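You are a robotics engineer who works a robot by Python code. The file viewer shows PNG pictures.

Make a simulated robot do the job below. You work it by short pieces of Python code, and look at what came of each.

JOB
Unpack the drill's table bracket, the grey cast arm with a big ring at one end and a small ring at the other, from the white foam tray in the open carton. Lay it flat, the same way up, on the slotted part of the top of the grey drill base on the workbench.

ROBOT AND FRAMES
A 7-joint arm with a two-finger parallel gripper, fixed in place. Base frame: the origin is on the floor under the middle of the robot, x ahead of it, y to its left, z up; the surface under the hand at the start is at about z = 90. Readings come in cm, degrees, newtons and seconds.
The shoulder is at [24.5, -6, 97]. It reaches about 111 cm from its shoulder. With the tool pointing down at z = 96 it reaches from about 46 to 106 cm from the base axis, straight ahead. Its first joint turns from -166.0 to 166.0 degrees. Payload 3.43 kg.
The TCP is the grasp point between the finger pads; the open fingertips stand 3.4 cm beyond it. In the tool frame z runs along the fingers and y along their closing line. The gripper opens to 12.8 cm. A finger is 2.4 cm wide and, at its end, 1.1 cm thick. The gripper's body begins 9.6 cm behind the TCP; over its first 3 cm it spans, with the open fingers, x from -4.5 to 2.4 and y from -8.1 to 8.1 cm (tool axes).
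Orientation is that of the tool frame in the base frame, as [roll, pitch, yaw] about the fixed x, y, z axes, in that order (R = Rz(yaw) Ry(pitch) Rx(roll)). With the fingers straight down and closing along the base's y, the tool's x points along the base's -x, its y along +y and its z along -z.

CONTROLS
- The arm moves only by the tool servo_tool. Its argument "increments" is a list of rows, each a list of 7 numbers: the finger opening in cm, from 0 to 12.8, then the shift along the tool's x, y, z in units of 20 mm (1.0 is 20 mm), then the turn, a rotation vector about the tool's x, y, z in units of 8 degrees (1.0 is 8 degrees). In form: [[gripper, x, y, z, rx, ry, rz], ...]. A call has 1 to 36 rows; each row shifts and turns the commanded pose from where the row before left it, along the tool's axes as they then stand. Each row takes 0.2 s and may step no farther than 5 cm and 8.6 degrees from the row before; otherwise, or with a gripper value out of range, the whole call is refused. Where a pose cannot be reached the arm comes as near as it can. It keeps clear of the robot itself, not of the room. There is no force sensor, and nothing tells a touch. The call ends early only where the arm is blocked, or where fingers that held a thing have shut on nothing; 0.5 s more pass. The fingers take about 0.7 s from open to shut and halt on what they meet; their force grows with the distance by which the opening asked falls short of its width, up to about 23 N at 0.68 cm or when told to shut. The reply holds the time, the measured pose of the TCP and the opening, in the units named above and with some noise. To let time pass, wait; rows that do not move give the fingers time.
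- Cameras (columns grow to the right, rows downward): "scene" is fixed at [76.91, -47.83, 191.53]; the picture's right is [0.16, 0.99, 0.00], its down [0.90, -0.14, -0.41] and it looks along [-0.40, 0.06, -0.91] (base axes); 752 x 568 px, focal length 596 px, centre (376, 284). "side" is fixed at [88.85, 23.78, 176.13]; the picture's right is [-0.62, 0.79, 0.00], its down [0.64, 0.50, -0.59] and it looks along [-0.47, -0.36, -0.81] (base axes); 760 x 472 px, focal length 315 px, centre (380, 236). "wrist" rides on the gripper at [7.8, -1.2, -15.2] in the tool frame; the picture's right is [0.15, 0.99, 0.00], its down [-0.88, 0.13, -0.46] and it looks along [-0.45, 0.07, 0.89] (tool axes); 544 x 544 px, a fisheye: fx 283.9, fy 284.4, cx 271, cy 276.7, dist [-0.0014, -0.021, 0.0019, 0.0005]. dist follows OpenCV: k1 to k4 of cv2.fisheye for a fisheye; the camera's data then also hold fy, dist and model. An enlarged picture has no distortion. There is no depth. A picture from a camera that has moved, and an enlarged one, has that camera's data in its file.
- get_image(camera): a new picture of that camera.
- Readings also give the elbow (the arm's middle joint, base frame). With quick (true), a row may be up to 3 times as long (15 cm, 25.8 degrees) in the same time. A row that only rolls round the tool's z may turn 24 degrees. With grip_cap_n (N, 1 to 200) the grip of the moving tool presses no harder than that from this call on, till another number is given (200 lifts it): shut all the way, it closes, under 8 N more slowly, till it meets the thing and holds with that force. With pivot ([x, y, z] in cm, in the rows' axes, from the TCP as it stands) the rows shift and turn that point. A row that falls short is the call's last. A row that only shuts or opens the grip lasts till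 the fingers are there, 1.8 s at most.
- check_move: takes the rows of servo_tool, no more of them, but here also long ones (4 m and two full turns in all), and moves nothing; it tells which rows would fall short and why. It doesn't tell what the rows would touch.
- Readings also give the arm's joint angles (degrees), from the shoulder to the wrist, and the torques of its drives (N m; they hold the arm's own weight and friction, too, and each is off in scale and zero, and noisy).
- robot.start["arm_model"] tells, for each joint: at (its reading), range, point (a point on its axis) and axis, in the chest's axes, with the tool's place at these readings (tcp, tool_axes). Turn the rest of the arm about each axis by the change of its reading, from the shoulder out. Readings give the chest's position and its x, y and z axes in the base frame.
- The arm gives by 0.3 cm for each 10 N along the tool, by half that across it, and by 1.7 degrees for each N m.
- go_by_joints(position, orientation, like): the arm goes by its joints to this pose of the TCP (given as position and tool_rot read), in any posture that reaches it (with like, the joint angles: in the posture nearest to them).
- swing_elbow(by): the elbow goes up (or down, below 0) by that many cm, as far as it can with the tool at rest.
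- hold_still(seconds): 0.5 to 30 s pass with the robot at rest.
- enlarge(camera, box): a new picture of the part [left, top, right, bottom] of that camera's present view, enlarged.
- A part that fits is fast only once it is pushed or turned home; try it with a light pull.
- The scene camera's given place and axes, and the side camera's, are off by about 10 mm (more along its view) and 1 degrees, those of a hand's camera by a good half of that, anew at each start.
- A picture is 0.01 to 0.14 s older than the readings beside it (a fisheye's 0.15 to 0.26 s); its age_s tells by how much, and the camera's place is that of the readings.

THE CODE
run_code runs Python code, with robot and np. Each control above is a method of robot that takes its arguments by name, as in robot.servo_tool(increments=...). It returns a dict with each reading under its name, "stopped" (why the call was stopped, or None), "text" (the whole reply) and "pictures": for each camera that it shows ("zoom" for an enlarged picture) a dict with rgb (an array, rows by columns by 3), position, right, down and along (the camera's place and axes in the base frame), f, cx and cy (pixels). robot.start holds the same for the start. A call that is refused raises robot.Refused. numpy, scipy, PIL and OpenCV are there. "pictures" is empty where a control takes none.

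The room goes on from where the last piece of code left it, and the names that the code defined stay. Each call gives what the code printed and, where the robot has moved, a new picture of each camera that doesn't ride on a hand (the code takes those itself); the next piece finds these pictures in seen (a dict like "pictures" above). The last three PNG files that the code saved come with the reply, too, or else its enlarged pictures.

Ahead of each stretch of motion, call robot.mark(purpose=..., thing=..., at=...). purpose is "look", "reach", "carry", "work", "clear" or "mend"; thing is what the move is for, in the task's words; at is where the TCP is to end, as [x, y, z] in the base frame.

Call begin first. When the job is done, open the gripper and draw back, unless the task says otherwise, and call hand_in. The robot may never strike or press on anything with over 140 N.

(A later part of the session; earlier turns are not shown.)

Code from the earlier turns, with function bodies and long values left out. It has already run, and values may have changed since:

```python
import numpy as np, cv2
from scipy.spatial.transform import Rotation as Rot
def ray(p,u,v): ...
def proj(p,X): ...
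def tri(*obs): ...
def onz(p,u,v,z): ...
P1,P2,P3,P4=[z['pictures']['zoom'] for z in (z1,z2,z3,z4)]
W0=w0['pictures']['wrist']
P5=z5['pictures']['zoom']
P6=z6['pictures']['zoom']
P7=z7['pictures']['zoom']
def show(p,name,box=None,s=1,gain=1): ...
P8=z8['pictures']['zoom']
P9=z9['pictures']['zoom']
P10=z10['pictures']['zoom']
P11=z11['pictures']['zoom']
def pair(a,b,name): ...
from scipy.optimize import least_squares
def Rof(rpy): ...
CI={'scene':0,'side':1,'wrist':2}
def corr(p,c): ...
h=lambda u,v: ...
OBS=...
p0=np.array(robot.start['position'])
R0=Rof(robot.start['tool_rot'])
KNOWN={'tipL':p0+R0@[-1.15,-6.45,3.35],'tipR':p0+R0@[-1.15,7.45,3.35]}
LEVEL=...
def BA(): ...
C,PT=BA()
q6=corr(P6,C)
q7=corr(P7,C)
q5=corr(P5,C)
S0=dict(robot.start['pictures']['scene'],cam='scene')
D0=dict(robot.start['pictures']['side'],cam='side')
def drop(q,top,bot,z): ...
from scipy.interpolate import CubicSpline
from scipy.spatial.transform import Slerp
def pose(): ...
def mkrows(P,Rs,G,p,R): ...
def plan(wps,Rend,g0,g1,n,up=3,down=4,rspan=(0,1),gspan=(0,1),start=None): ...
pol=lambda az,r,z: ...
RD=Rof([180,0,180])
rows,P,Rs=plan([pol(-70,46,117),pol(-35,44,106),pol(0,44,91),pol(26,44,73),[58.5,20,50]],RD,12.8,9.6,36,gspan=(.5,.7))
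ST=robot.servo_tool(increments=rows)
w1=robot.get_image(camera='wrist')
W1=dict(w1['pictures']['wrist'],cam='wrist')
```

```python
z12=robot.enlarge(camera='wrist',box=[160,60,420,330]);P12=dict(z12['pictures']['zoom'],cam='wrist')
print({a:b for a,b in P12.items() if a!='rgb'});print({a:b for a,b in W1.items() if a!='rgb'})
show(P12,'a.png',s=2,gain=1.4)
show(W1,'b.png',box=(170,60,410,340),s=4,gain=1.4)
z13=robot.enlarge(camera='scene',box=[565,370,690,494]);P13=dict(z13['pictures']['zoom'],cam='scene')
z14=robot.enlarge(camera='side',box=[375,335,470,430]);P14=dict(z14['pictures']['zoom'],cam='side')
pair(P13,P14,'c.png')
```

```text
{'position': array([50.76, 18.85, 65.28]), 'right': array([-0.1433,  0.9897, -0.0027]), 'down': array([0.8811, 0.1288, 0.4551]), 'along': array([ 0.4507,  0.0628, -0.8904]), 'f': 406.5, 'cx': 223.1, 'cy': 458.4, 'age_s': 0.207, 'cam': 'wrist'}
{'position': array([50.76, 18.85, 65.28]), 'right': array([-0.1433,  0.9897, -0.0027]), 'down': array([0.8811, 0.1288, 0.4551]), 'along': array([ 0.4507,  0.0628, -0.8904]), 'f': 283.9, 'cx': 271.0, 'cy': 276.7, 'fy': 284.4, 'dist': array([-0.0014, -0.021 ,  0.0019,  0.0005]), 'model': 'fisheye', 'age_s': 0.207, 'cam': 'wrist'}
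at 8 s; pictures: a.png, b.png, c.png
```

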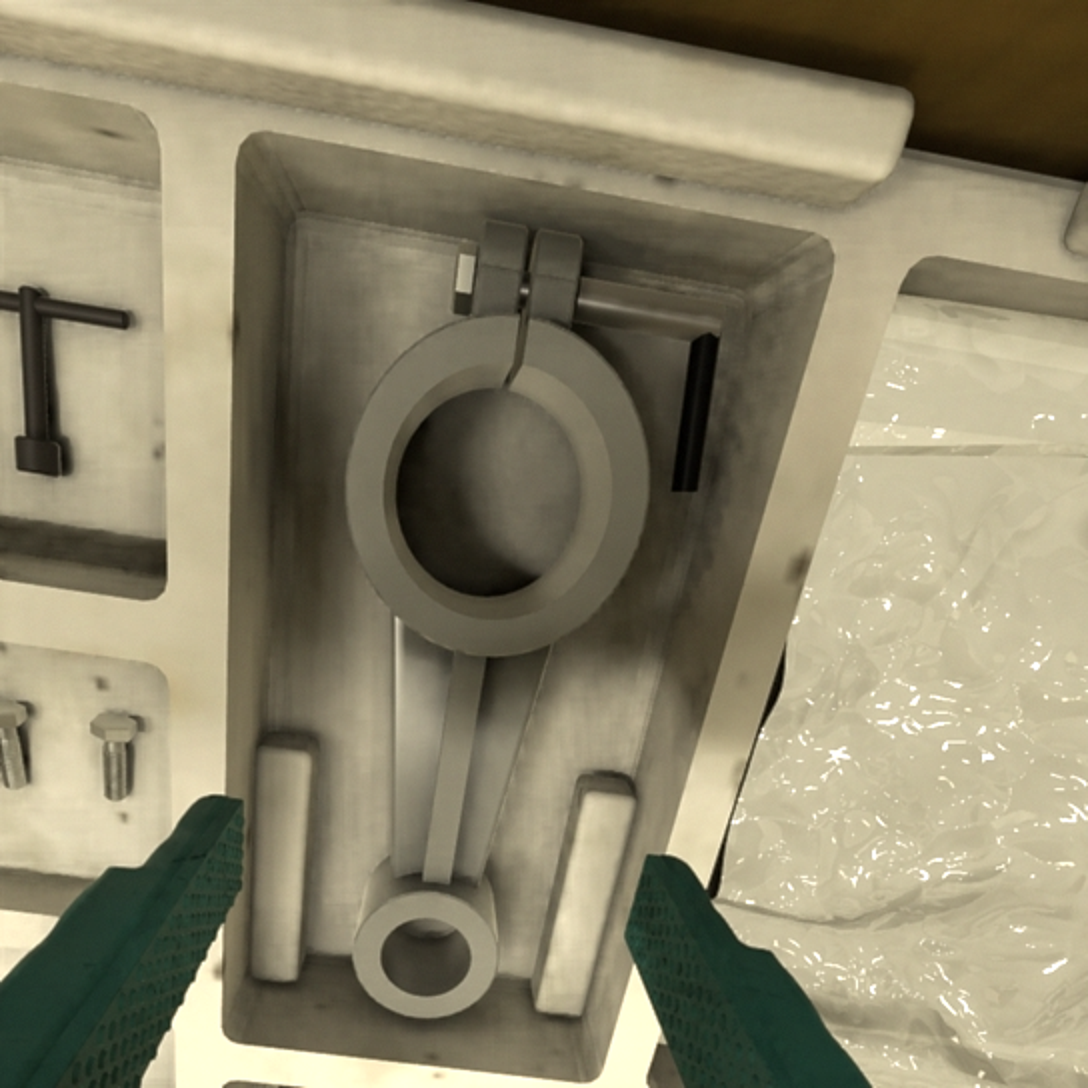

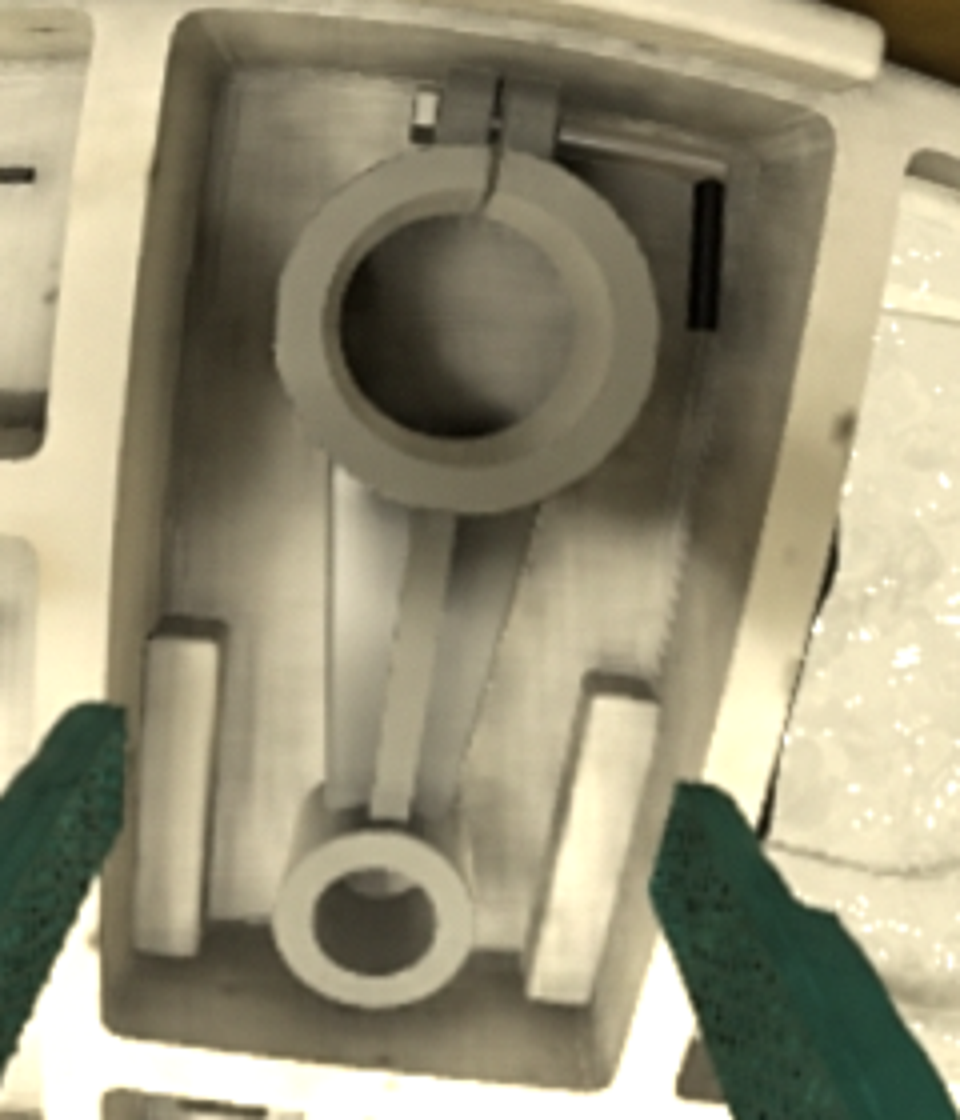

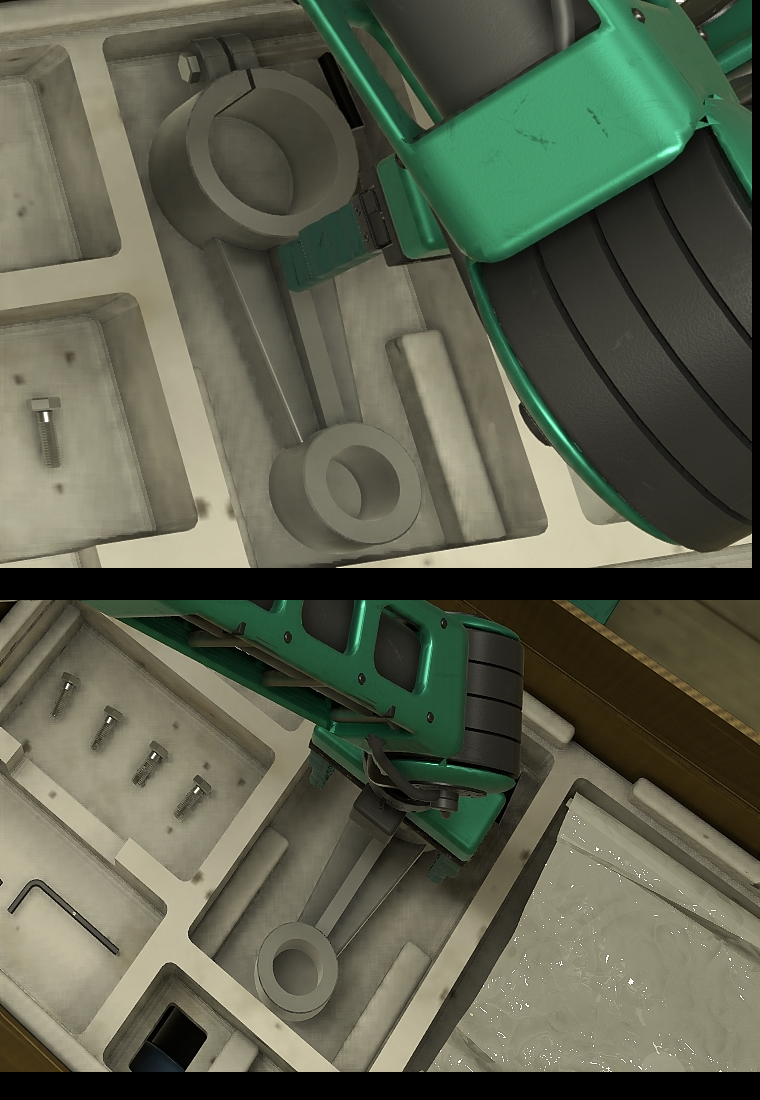

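```python
p1=np.array(z12.get('position',ST['position']));R1=Rof(z12.get('tool_rot',ST['tool_rot']));print(p1,z12.get('tool_rot'),z12.get('width'))
print('cam in tool',R1.T@(P12['position']-p1), R0.T@(W0['position']-p0))
OBS['big'].append((P12,*h(497.5,496.5)));OBS['small'].append((P12,*h(426,958)));OBS['rib small'].append((P12,*h(436,882)))
OBS['lever end'].append((P12,*h(684,491)));OBS['key'].append((P12,*h(31,305)))
OBS['split top']=[(P5,*h(611,233)),(P2,455,126),(P12,*h(520,363))]
OBS['split bot']=[(P5,*h(511,304)),(P2,439,155),(P12,*h(507,387))]
OBS['tL1']=[(P12,*h(242,798))];KNOWN['tL1']=p1+R1@[1.15,-4.88,3.35]
OBS['tR1']=[(P12,*h(647,855))];KNOWN['tR1']=p1+R1@[1.15,4.88,3.35]
OBS['tR2']=[(P12,*h(626,935))];KNOWN['tR2']=p1+R1@[-1.15,4.88,3.35]
OBS['tL3']=[(P13,286,270)];KNOWN['tL3']=p1+R1@[0,-5.93,3.35]
C,PT=BA()
q12=corr(P12,C);q5=corr(P5,C);q13=corr(P13,C)
zt=PT['big'][2];zs=PT['small'][2]
print('big outer',[onz(q12,*h(*a),zt) for a in[(347,490),(650,490),(505,315),(485,657)]])
print('big inner',[onz(q12,*h(*a),zt) for a in[(384,495),(612,490)]])
print('small',[onz(q12,*h(*a),zs) for a in[(353,953),(498,958),(380,955),(471,959),(422,1018)]])
for z in (zt-3.2,): print('web',z,[onz(q12,*h(*a),z) for a in[(393,617),(553,645),(392,868),(488,865)]],onz(q5,*h(513,627),z),onz(q5,*h(720,1125),z))
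print('rib',[onz(q12,*h(*a),PT['rib small'][2]) for a in[(454,655),(486,658),(423,880),(449,883)]])
print('blocks',[onz(q12,*h(*a),zt-3) for a in[(312,750),(577,790)]], tri((q12,*h(577,790)),(q5,*h(1003,882))))
print('pocket',tri((q12,*h(240,140)),(q5,*h(217,100))),tri((q12,*h(828,240)),(corr(P1,C),443,40)))
print('lug',onz(q12,*h(530,225),zt-3))
print('small h',drop(q13,(306,495),(270,518),zs))
```

```text
[58.39 20.14 50.03] None None
cam in tool [  7.62545058  -1.39645621 -15.24289715] [  7.82449811  -1.34037658 -15.334051  ]
hole far [  7.93 -63.94  97.5 ] [[-0.4, 0.2], [0.7, -0.0], [0.0, 0.1]]
hole near [ 31.9  -63.91  97.5 ] [[-0.8, 0.0], [0.9, 0.2], [0.1, 0.3]]
bolt far [ 14.27 -94.76  97.67] [[-0.0, 0.1], [0.5, 0.5], [-0.3, 0.0]]
bolt near [ 25.69 -94.76  97.67] [[-0.1, -0.0], [0.1, 0.3], [0.0, -0.0]]
bolt far2 [  14.31 -106.16   97.67] [[-0.4, 0.2], [0.2, -0.2]]
bolt near2 [  25.71 -106.21   97.66] [[-0.0, -0.2], [0.1, 0.0]]
slot far [ 12.45 -86.75  97.65] [[0.8, -0.1], [-0.8, -0.5], [-0.2, -0.1]]
slot near [ 26.61 -86.73  97.67] [[0.6, 0.2], [-0.3, 0.0], [-0.3, -0.1]]
T far [ 11.76 -66.2   97.67] [[-1.0, 0.2], [0.7, 0.2], [0.2, 0.1]]
T near [ 29.05 -66.13  97.65] [[-1.4, 0.2], [1.4, -0.2], [0.3, 0.5]]
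big [50.14 20.75 34.49] [[-0.6, -0.3], [1.1, -0.2], [-0.3, 0.9]]
small [68.77 20.67 33.32] [[0.0, 0.4], [0.9, -0.1], [-0.7, -0.1]]
rib big [55.35 20.62 32.54] [[-0.1, 1.1], [1.0, -0.9]]
rib small [65.39 20.75 32.16] [[1.0, 0.6], [-0.8, -0.7], [0.3, -1.1]]
lever end [48.88 27.63 31.47] [[0.5, 0.8], [-0.3, -0.1], [-0.0, -0.9]]
key [46.28  3.15 28.35] [[-0.0, 1.2], [0.9, -0.4], [-0.1, -0.4]]
s1 [19.01 16.02 77.74] [[-0.4, 0.1], [0.3, 0.2]]
s2 [31.45 16.   77.73] [[0.2, 0.5], [0.2, -0.6]]
s3 [31.45  7.71 77.73] [[0.1, -0.1], [-0.1, 0.0]]
f1 [33.12 -9.83 81.71] [[0.0, 0.4], [0.2, -0.4]]
f2 [33.75 -3.45 81.71] [[-0.0, -0.4], [-0.2, 0.3]]
g1 [ 16.89 -59.16 132.06] [[0.1, 0.3], [0.2, -1.1]]
g3 [ 16.89 -50.91 132.08] [[-0.1, 0.2], [0.2, -0.1]]
g4 [ 16.91 -48.51 132.09] [[-0.2, 0.2], [0.4, 0.1]]
spot [ -3.13 -87.1   89.99] [[-0.4, -0.1], [0.1, 0.5], [0.1, -0.0]]
blk [-5.000e-02 -5.356e+01  8.998e+01] [[-0.1, -0.5], [-0.0, 0.2]]
tape [-13.63 -44.28  89.98] [[-0.1, 0.0], [0.1, 0.0]]
tipL [ 15.63 -60.49 118.11] [[1.1, -0.0], [-1.1, -0.8]]
tipR [ 15.64 -46.4  118.15] [[0.4, -1.1], [-3.2, 1.4]]
flap [ 39.97 -18.51  68.47] [[-0.0, 0.1], [0.2, -0.2]]
flap2 [ 44.04 -15.78  68.36] [[-0.0, 0.1], [0.1, -0.1]]
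split top [46.35 20.79 34.74] [[0.3, -2.0], [-6.6, 9.2], [-0.3, -0.4]]
split bot [46.36 20.87 27.99] [[-0.1, -0.8], [-0.7, 0.4], [0.2, 0.7]]
tL1 [57.23 15.2  46.72] [[0.3, -0.0]]
tR1 [57.31 25.02 46.68] [[-0.0, -0.4]]
tR2 [59.57 25.04 46.68] [[-0.2, -0.2]]
tL3 [58.46 14.3  46.74] [[-0.7, -0.3]]
[[ 0.74  0.05 -0.42  0.26  0.4  -0.97]
 [-0.63 -0.26 -1.25 -0.27  0.03  0.02]
 [ 0.31 -0.51  0.02 -0.38  0.01  0.24]] 40.33803319304144
big outer [array([50.59, 15.77, 34.49]), array([49.19, 25.74, 34.49]), array([45.19, 20.15, 34.49]), array([55.25, 21.18, 34.49])]
big inner [array([50.57, 17.  , 34.49]), array([49.36, 24.49, 34.49])]
small [array([68.97, 17.45, 33.32]), array([68.31, 23.95, 33.32]), array([68.9 , 18.66, 33.32]), array([68.54, 22.75, 33.32]), array([72.03, 20.97, 33.32])]
web 31.29336943947597 [array([54.78, 17.58, 31.29]), array([54.94, 24.  , 31.29]), array([65.48, 18.71, 31.29]), array([64.73, 23.  , 31.29])] [54.07 17.39 31.29] [65.09 18.69 31.29]
rib [array([55.72, 20.13, 32.16]), array([55.66, 21.38, 32.16]), array([65.48, 20.15, 32.16]), array([65.47, 21.32, 32.16])]
blocks [array([60.48, 14.79, 31.49]), array([60.64, 26.19, 31.49])] (array([60.89, 26.44, 30.98]), [0.17, 0.17])
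pocket (array([42.58, 12.38, 35.98]), [0.07, 0.07]) (array([43.08, 28.12, 37.9 ]), [0.08, 0.08])
lug [42.25 20.65 31.49]
small h (array([68.91, 17.34, 33.32]), np.float64(6.1), np.float64(11.4))
at 8 s; pictures: none, as the robot has not moved
```

```python
CMD=(np.array([58.47,20.04,50.0]),RD)
RG=Rof([180,0,179.85])
rows,P,Rs=plan([[57.6,20.6,41],[57.3,20.72,32.0]],RG,9.6,9.6,9,up=2,down=4,start=CMD)
print(P.round(1))
robot.mark(purpose='reach',thing='table bracket',at=[57.3,20.7,32.0])
ST=robot.servo_tool(increments=rows);print(ST['text']);CMD=(P[-1],Rs[-1])
w2=robot.get_image(camera='wrist');W2=dict(w2['pictures']['wrist'],cam='wrist')
show(W2,'a.png',s=2,gain=1.4)
z15=robot.enlarge(camera='scene',box=[565,370,690,494]);P15=dict(z15['pictures']['zoom'],cam='scene')
z16=robot.enlarge(camera='side',box=[375,335,470,430]);P16=dict(z16['pictures']['zoom'],cam='side')
pair(P15,P16,'b.png')
print({n:(proj(corr(W2,C),PT[n])*2+.5).round(0) for n in ['big','small','rib big','rib small','lever end','split top','split bot']})
```

```text
[[58.4 20.1 49.3]
 [58.1 20.3 47. ]
 [57.8 20.5 44. ]
 [57.6 20.6 41. ]
 [57.4 20.7 38. ]
 [57.4 20.7 35.4]
 [57.3 20.7 33.5]
 [57.3 20.7 32.4]
 [57.3 20.7 32. ]]
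time_s: 10.3
position: [57.29, 20.58, 31.89]
tool_rot: [-179.6, 0.0, 179.8]
width: 9.72
joint angles: [-9.9, 93.2, 36.7, 107.1, 39.0, -17.4, 20.7]
joint torques: [-0.03, -39.0, 5.3, 3.35, -0.07, -0.01, 0.03]
elbow: [68.62, 4.21, 91.48]
joints allow a turn about the tool's z of: [170.0, -240.0]
chest position: [25.8, -0.01, 96.68]
chest axes: [[0.9999, -0.0002, -0.0138], [0.0002, 1.0, 0.0], [0.0138, 0.0, 0.9999]]
{'big': array([[587., 346.]]), 'small': array([[502., 829.]]), 'rib big': array([[547., 522.]]), 'rib small': array([[513., 756.]]), 'lever end': array([[815., 341.]]), 'split top': array([[617., 180.]]), 'split bot': array([[593., 215.]])}
at 10 s; pictures: scene, side, a.png, b.png
```

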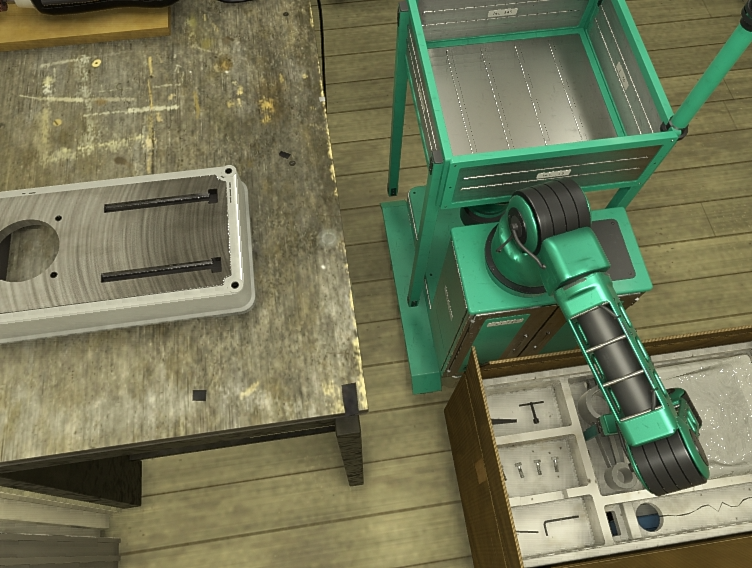

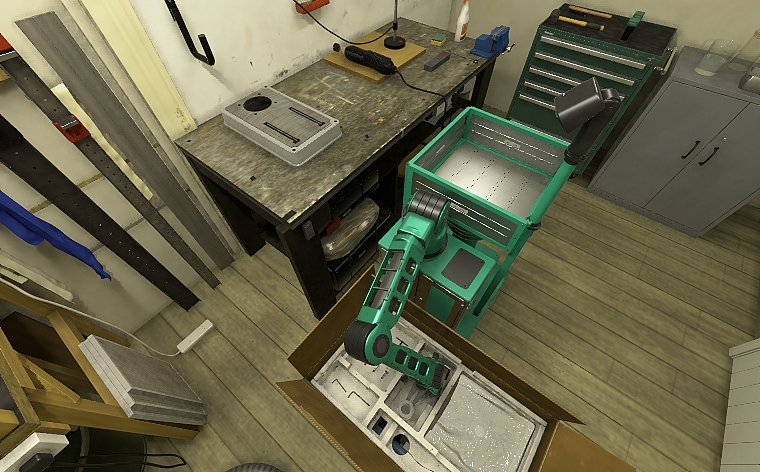

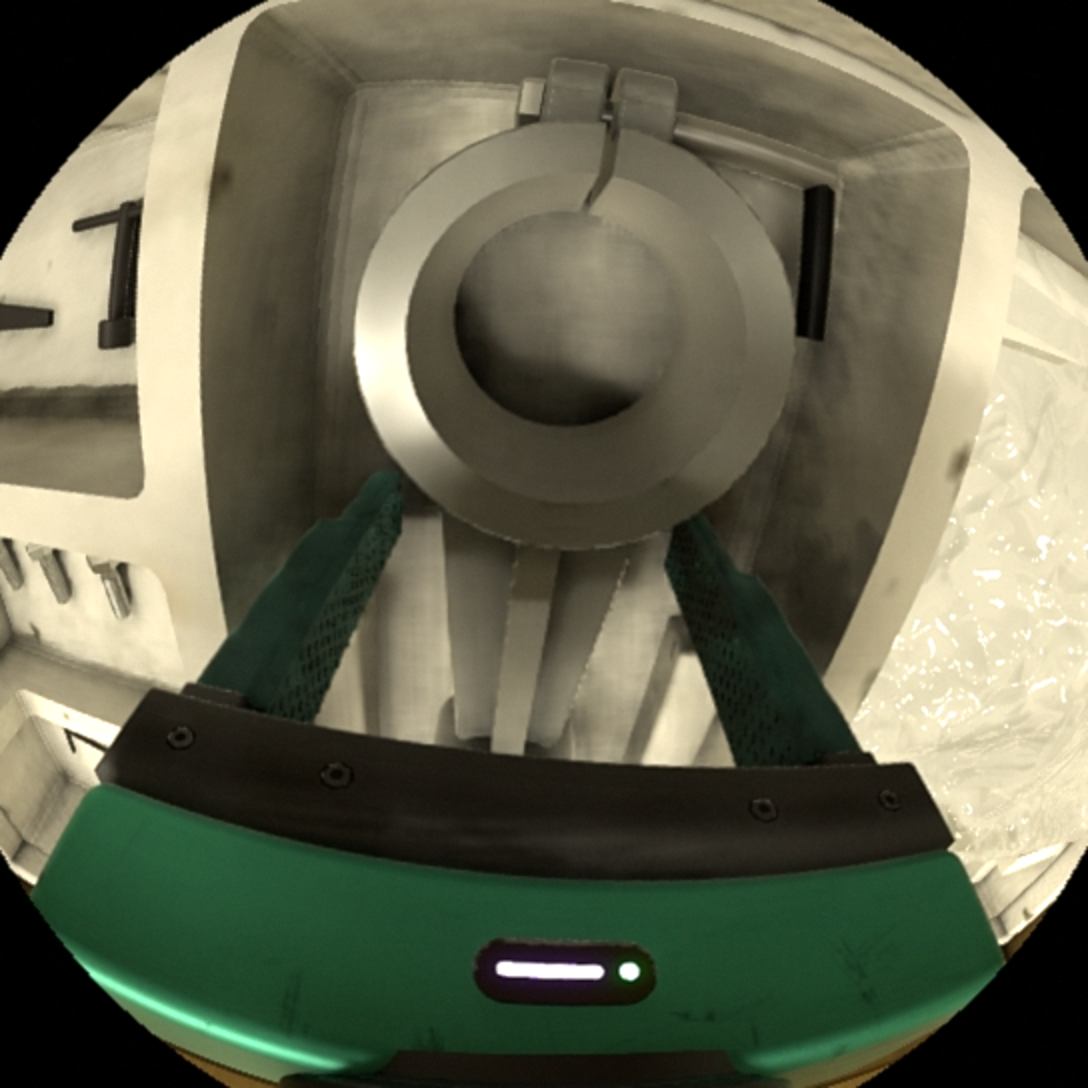

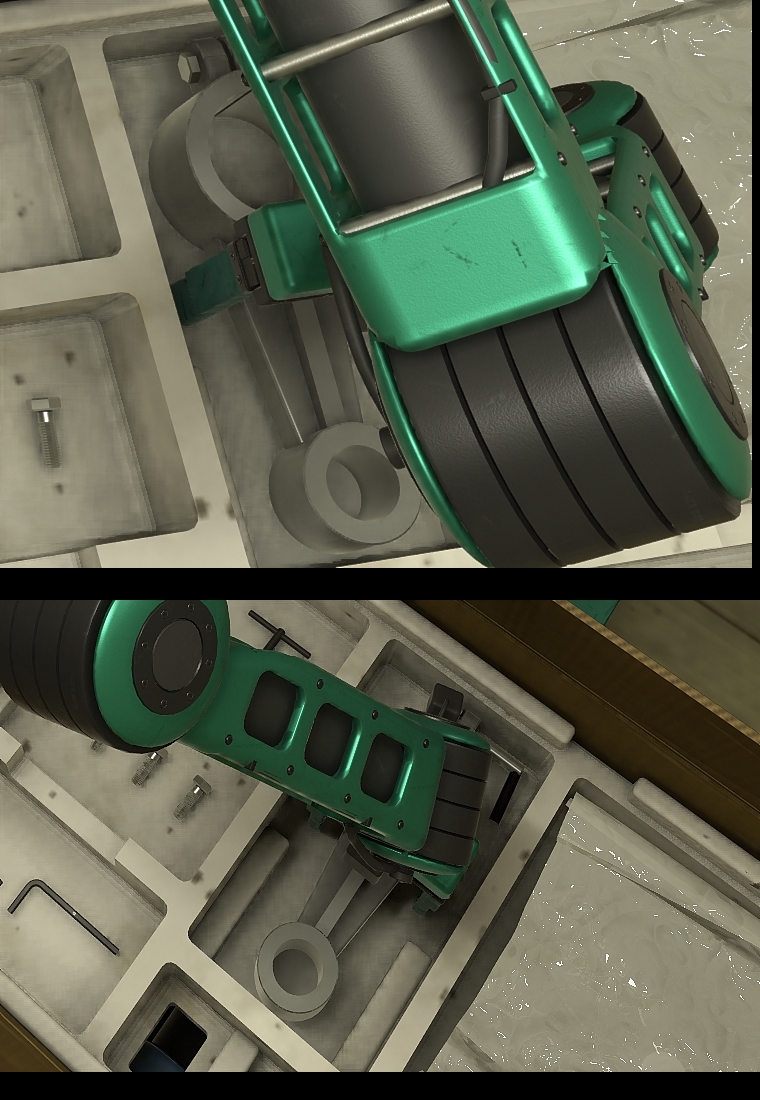

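```python
T_low=ST['joint torques']
ST=robot.servo_tool(increments=[[0,0,0,0,0,0,0]]);print(ST['text'])
W3=dict(robot.get_image(camera='wrist')['pictures']['wrist'],cam='wrist');show(W3,'a.png',s=2,gain=1.4)
G_pos=ST['position']
if 5.3<ST['width']<6.6:
    rows,P,Rs=plan([[57.4,20.72,37.0]],RG,0,0,6,up=3,down=2,start=CMD)
    robot.mark(purpose='carry',thing='table bracket',at=[20,-78.5,101.6])
    ST=robot.servo_tool(increments=rows);print(ST['text']);CMD=(P[-1],Rs[-1])
    W4=dict(robot.get_image(camera='wrist')['pictures']['wrist'],cam='wrist');show(W4,'b.png',s=2,gain=1.4)
    P15=dict(robot.enlarge(camera='scene',box=[565,370,690,494])['pictures']['zoom'],cam='scene')
    P16=dict(robot.enlarge(camera='side',box=[375,335,470,430])['pictures']['zoom'],cam='side')
    pair(P15,P16,'c.png')
```

```text
time_s: 11.5
position: [57.34, 20.48, 32.06]
tool_rot: [-179.7, -0.1, 179.9]
width: 6.1
joint angles: [-9.8, 93.1, 36.6, 107.1, 38.9, -17.3, 20.5]
joint torques: [-0.36, -38.4, 6.59, 2.77, -1.54, -0.31, -0.45]
elbow: [68.73, 4.25, 91.35]
joints allow a turn about the tool's z of: [170.0, -240.0]
chest position: [25.79, -0.02, 96.68]
chest axes: [[0.9999, -0.0001, -0.0138], [0.0001, 1.0, 0.0], [0.0138, 0.0, 0.9999]]
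time_s: 13.5
position: [57.41, 20.72, 36.98]
tool_rot: [-179.8, 0.0, 179.8]
width: 0.02
joint angles: [-8.8, 87.9, 39.2, 112.9, 41.4, -16.2, 23.8]
joint torques: [-0.6, -38.14, 5.59, 2.24, 0.01, 0.02, -0.1]
elbow: [69.21, 3.46, 95.4]
joints allow a turn about the tool's z of: [160.0, -210.0]
chest position: [25.8, -0.01, 96.68]
chest axes: [[0.9999, -0.0001, -0.0138], [0.0001, 1.0, 0.0], [0.0138, 0.0, 0.9999]]
stopped in row 6: the held thing left the tool; the commanded pose is now the measured one
at 14 s; pictures: scene, side, a.png, b.png, c.png
```

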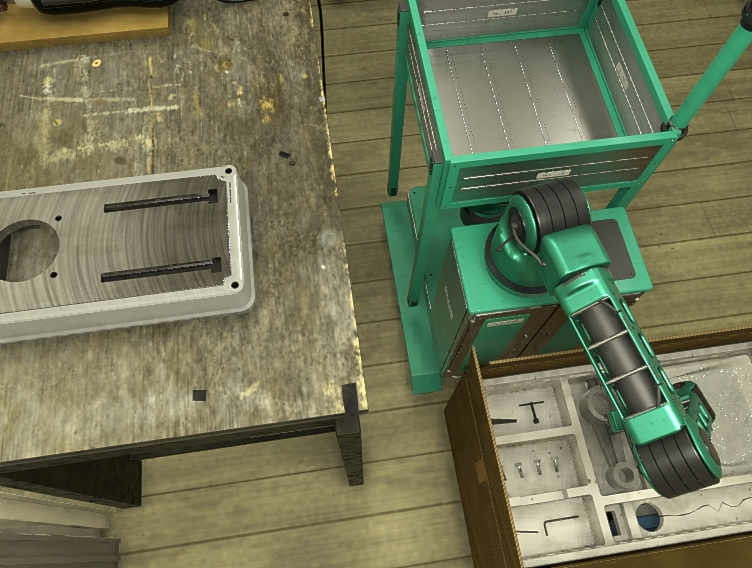

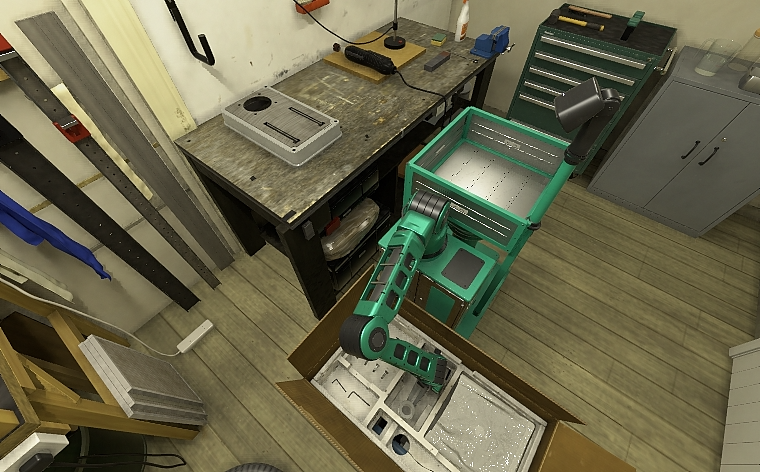

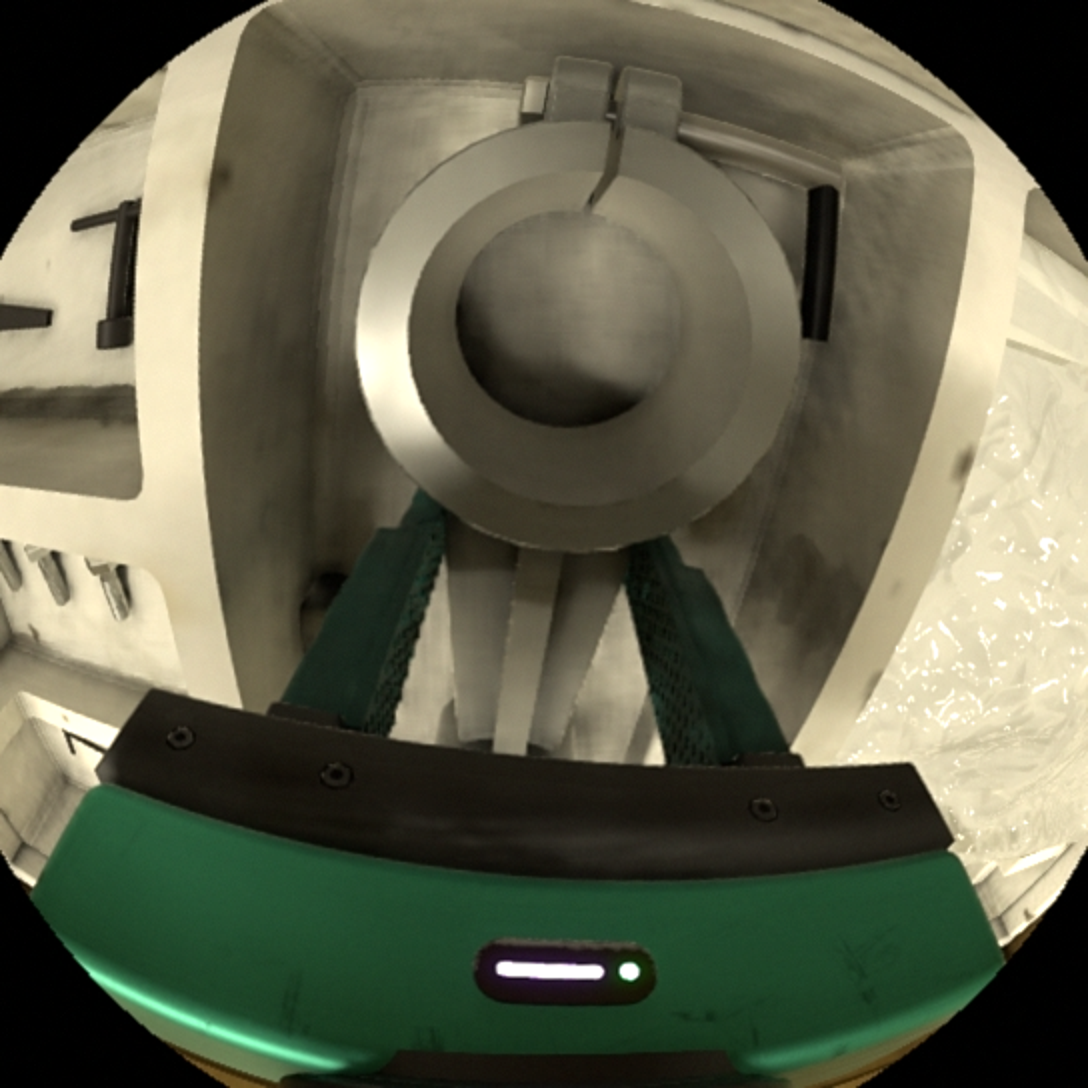

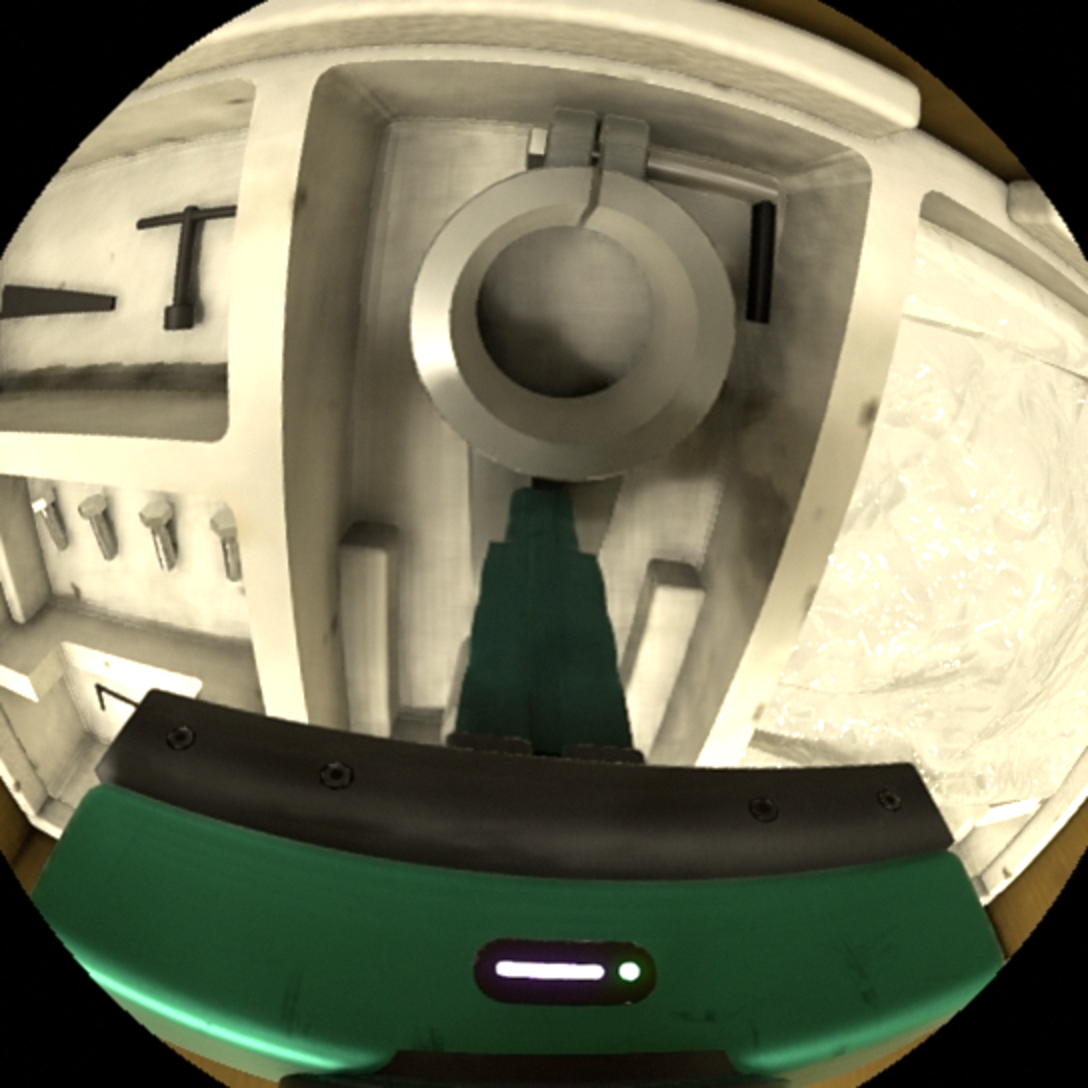

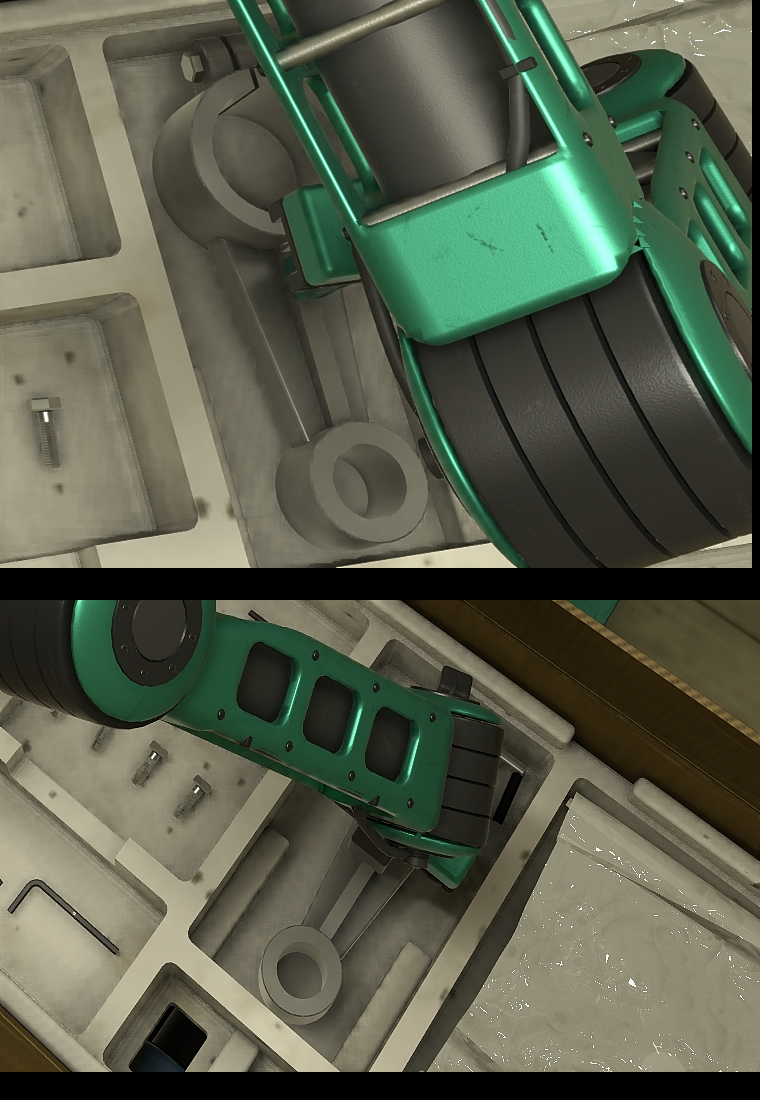

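```python
AM=robot.start['arm_model']
def fk(q,S=None):
    S=S or ST
    Rc=np.array(S['chest axes']).T;pc=np.array(S['chest position'])
    R=np.eye(3);t=np.zeros(3);pts=[];axs=[]
    for i in range(7):
        a=R@np.array(AM['axis'][i]);a/=np.linalg.norm(a);p=R@np.array(AM['point'][i])+t
        pts.append(Rc@p+pc);axs.append(Rc@a)
        Q=Rot.from_rotvec(a*np.radians(q[i]-AM['at'][i])).as_matrix();R=Q@R;t=Q@(t-p)+p
    return Rc@(R@np.array(AM['tcp'])+t)+pc,Rc@R@np.array(AM['tool_axes']).T,np.array(pts),np.array(axs)
def jac(q,off=(0,0,0)):
    p,R,pts,axs=fk(q);p=p+R@np.array(off,float)
    return np.hstack([np.cross(axs,(p-pts)/100),axs])
q=[-9.8,93.1,36.6,107.1,38.9,-17.3,20.5]
print(fk(q)[0]);J=jac(q,(0,0,2.3));print(J.round(3))
dT=np.array([-0.36,-38.4,6.59,2.77,-1.54,-0.31,-0.45])-np.array(T_low)
SG=np.array([.4,.6,.4,.3,.06,.06,.06])
print('wrench at close',np.linalg.lstsq(J/SG[:,None],dT/SG,rcond=None)[0].round(2))
z17=robot.enlarge(camera='wrist',box=[160,70,410,330]);P17=dict(z17['pictures']['zoom'],cam='wrist');show(P17,'a.png',s=2,gain=1.5)
show(P13,'b.png',box=(130,180,450,560),s=3,gain=1.7)
show(P2,'c.png',box=(240,90,540,430),s=3,gain=1.7)
q2=corr(W2,C)
for n,a in [('split top',(610,176)),('split bot',(587,208)),('lever end',(810,339)),('rib small',(507,753))]:
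    print(n,tri((q2,*h(*a)),*[(corr(o[0],C),o[1],o[2]) for o in OBS[n] if o[0]['cam']=='wrist']),tri((q2,*h(*a)),*[(corr(o[0],C),o[1],o[2]) for o in OBS[n] if o[0]['cam']=='scene']))
```

```text
[56.8542064  20.54657321 32.83327933]
[[ 0.266 -0.324 -0.    -0.    -0.    -1.   ]
 [-0.655 -0.113 -0.365 -0.17   0.985 -0.   ]
 [-0.099  0.637  0.206  0.984  0.17  -0.054]
 [-0.581 -0.134  0.077 -0.105  0.797  0.595]
 [ 0.122 -0.326  0.003 -0.898 -0.333  0.288]
 [-0.257 -0.096 -0.003 -0.35   0.937 -0.008]
 [ 0.     0.     0.     0.012 -0.004 -1.   ]]
wrench at close [ 1.59  0.94 -3.28  1.39  0.73  0.49]
split top (array([46.35, 20.72, 34.89]), [0.1, 0.1]) (array([46.43, 20.61, 35.11]), [0.07, 0.07])
split bot (array([46.69, 20.55, 31.7 ]), [0.12, 0.12]) (array([46.36, 20.62, 28.56]), [0.14, 0.14])
lever end (array([48.89, 27.87, 30.59]), [0.02, 0.02]) (array([48.86, 27.47, 31.57]), [0.08, 0.08])
rib small (array([65.69, 20.64, 31.75]), [0.11, 0.11]) (array([65.32, 20.59, 32.15]), [0.1, 0.1])
at 14 s; pictures: a.png, b.png, c.png
```

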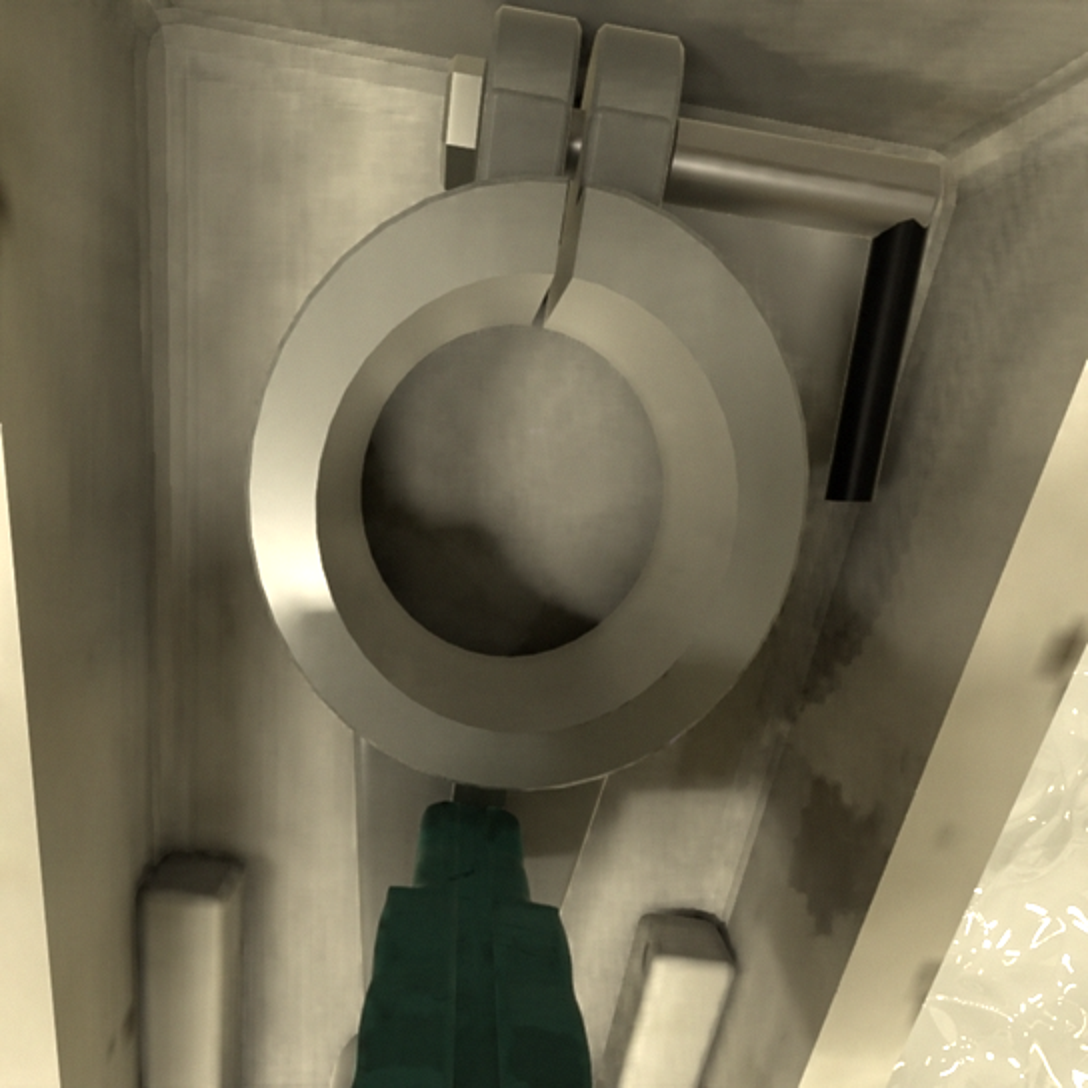

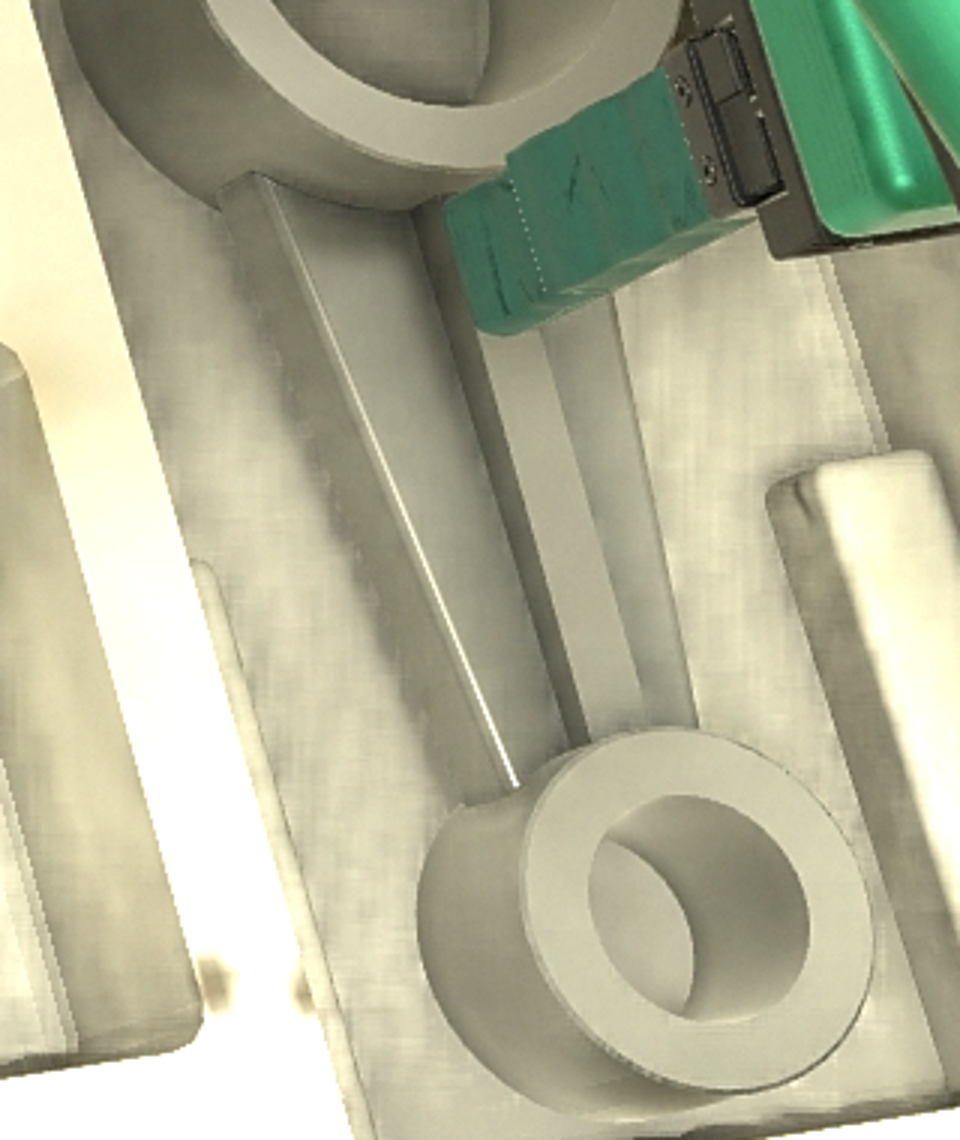

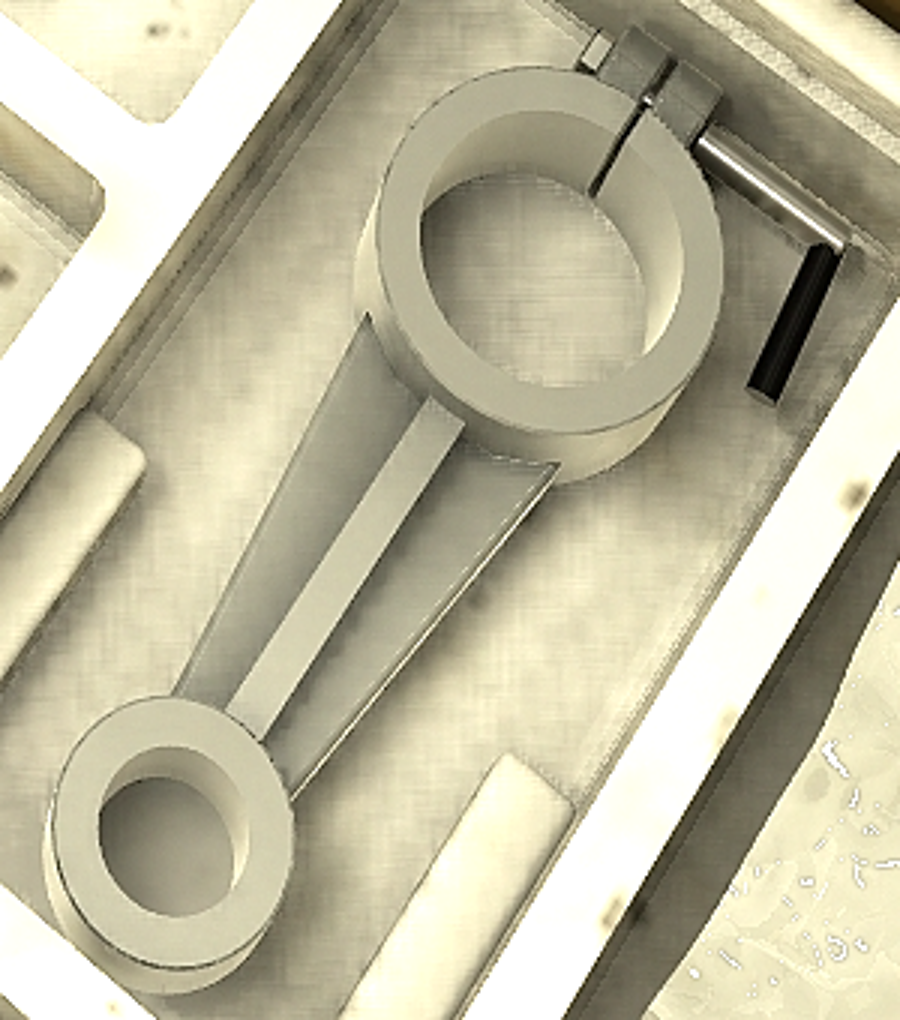

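```python
q17=corr(P17,C)
rb=onz(q17,*h(480,788),32.6);tp=onz(q17,*h(476,804),33.6);print('rib',rb,'tip',tp)
CMD=pose()
yr=CMD[0][1]+rb[1]-tp[1];print(yr)
RG=Rof([180,0,180.25])
robot.mark(purpose='mend',thing='table bracket',at=[56.8,float(yr),34.6])
rows,P,Rs=plan([[56.9,yr,36.6],[56.8,yr,35.7],[56.8,yr,34.6]],RG,3.2,3.2,7,up=5,down=2,rspan=(0,.5),start=CMD)
print(P.round(2))
ST=robot.servo_tool(increments=rows);print(ST['text']);CMD=(P[-1],Rs[-1])
T_open=np.array(ST['joint torques'])
def wz(box=(160,70,410,380)): return dict(robot.enlarge(camera='wrist',box=list(box))['pictures']['zoom'],cam='wrist')
P18=wz();show(P18,'a.png',s=2,gain=1.5)
```

```text
rib [56.   20.77 32.6 ] tip [56.02 20.68 33.6 ]
20.809999999999995
[[57.34 20.73 36.94]
 [57.15 20.77 36.83]
 [56.88 20.81 36.57]
 [56.78 20.82 36.05]
 [56.81 20.81 35.36]
 [56.81 20.81 34.79]
 [56.8  20.81 34.6 ]]
time_s: 15.6
position: [56.74, 20.75, 34.72]
tool_rot: [-180.0, -0.1, -179.6]
width: 3.16
joint angles: [-9.6, 90.3, 37.9, 110.9, 40.2, -17.2, 22.5]
joint torques: [-0.25, -36.37, 5.16, 1.14, -0.29, -0.37, -0.08]
elbow: [69.28, 4.14, 93.58]
joints allow a turn about the tool's z of: [160.0, -230.0]
chest position: [25.78, -0.02, 96.69]
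chest axes: [[0.9999, -0.0001, -0.0136], [0.0001, 1.0, 0.0001], [0.0136, -0.0001, 0.9999]]
at 16 s; pictures: scene, side, a.png
```

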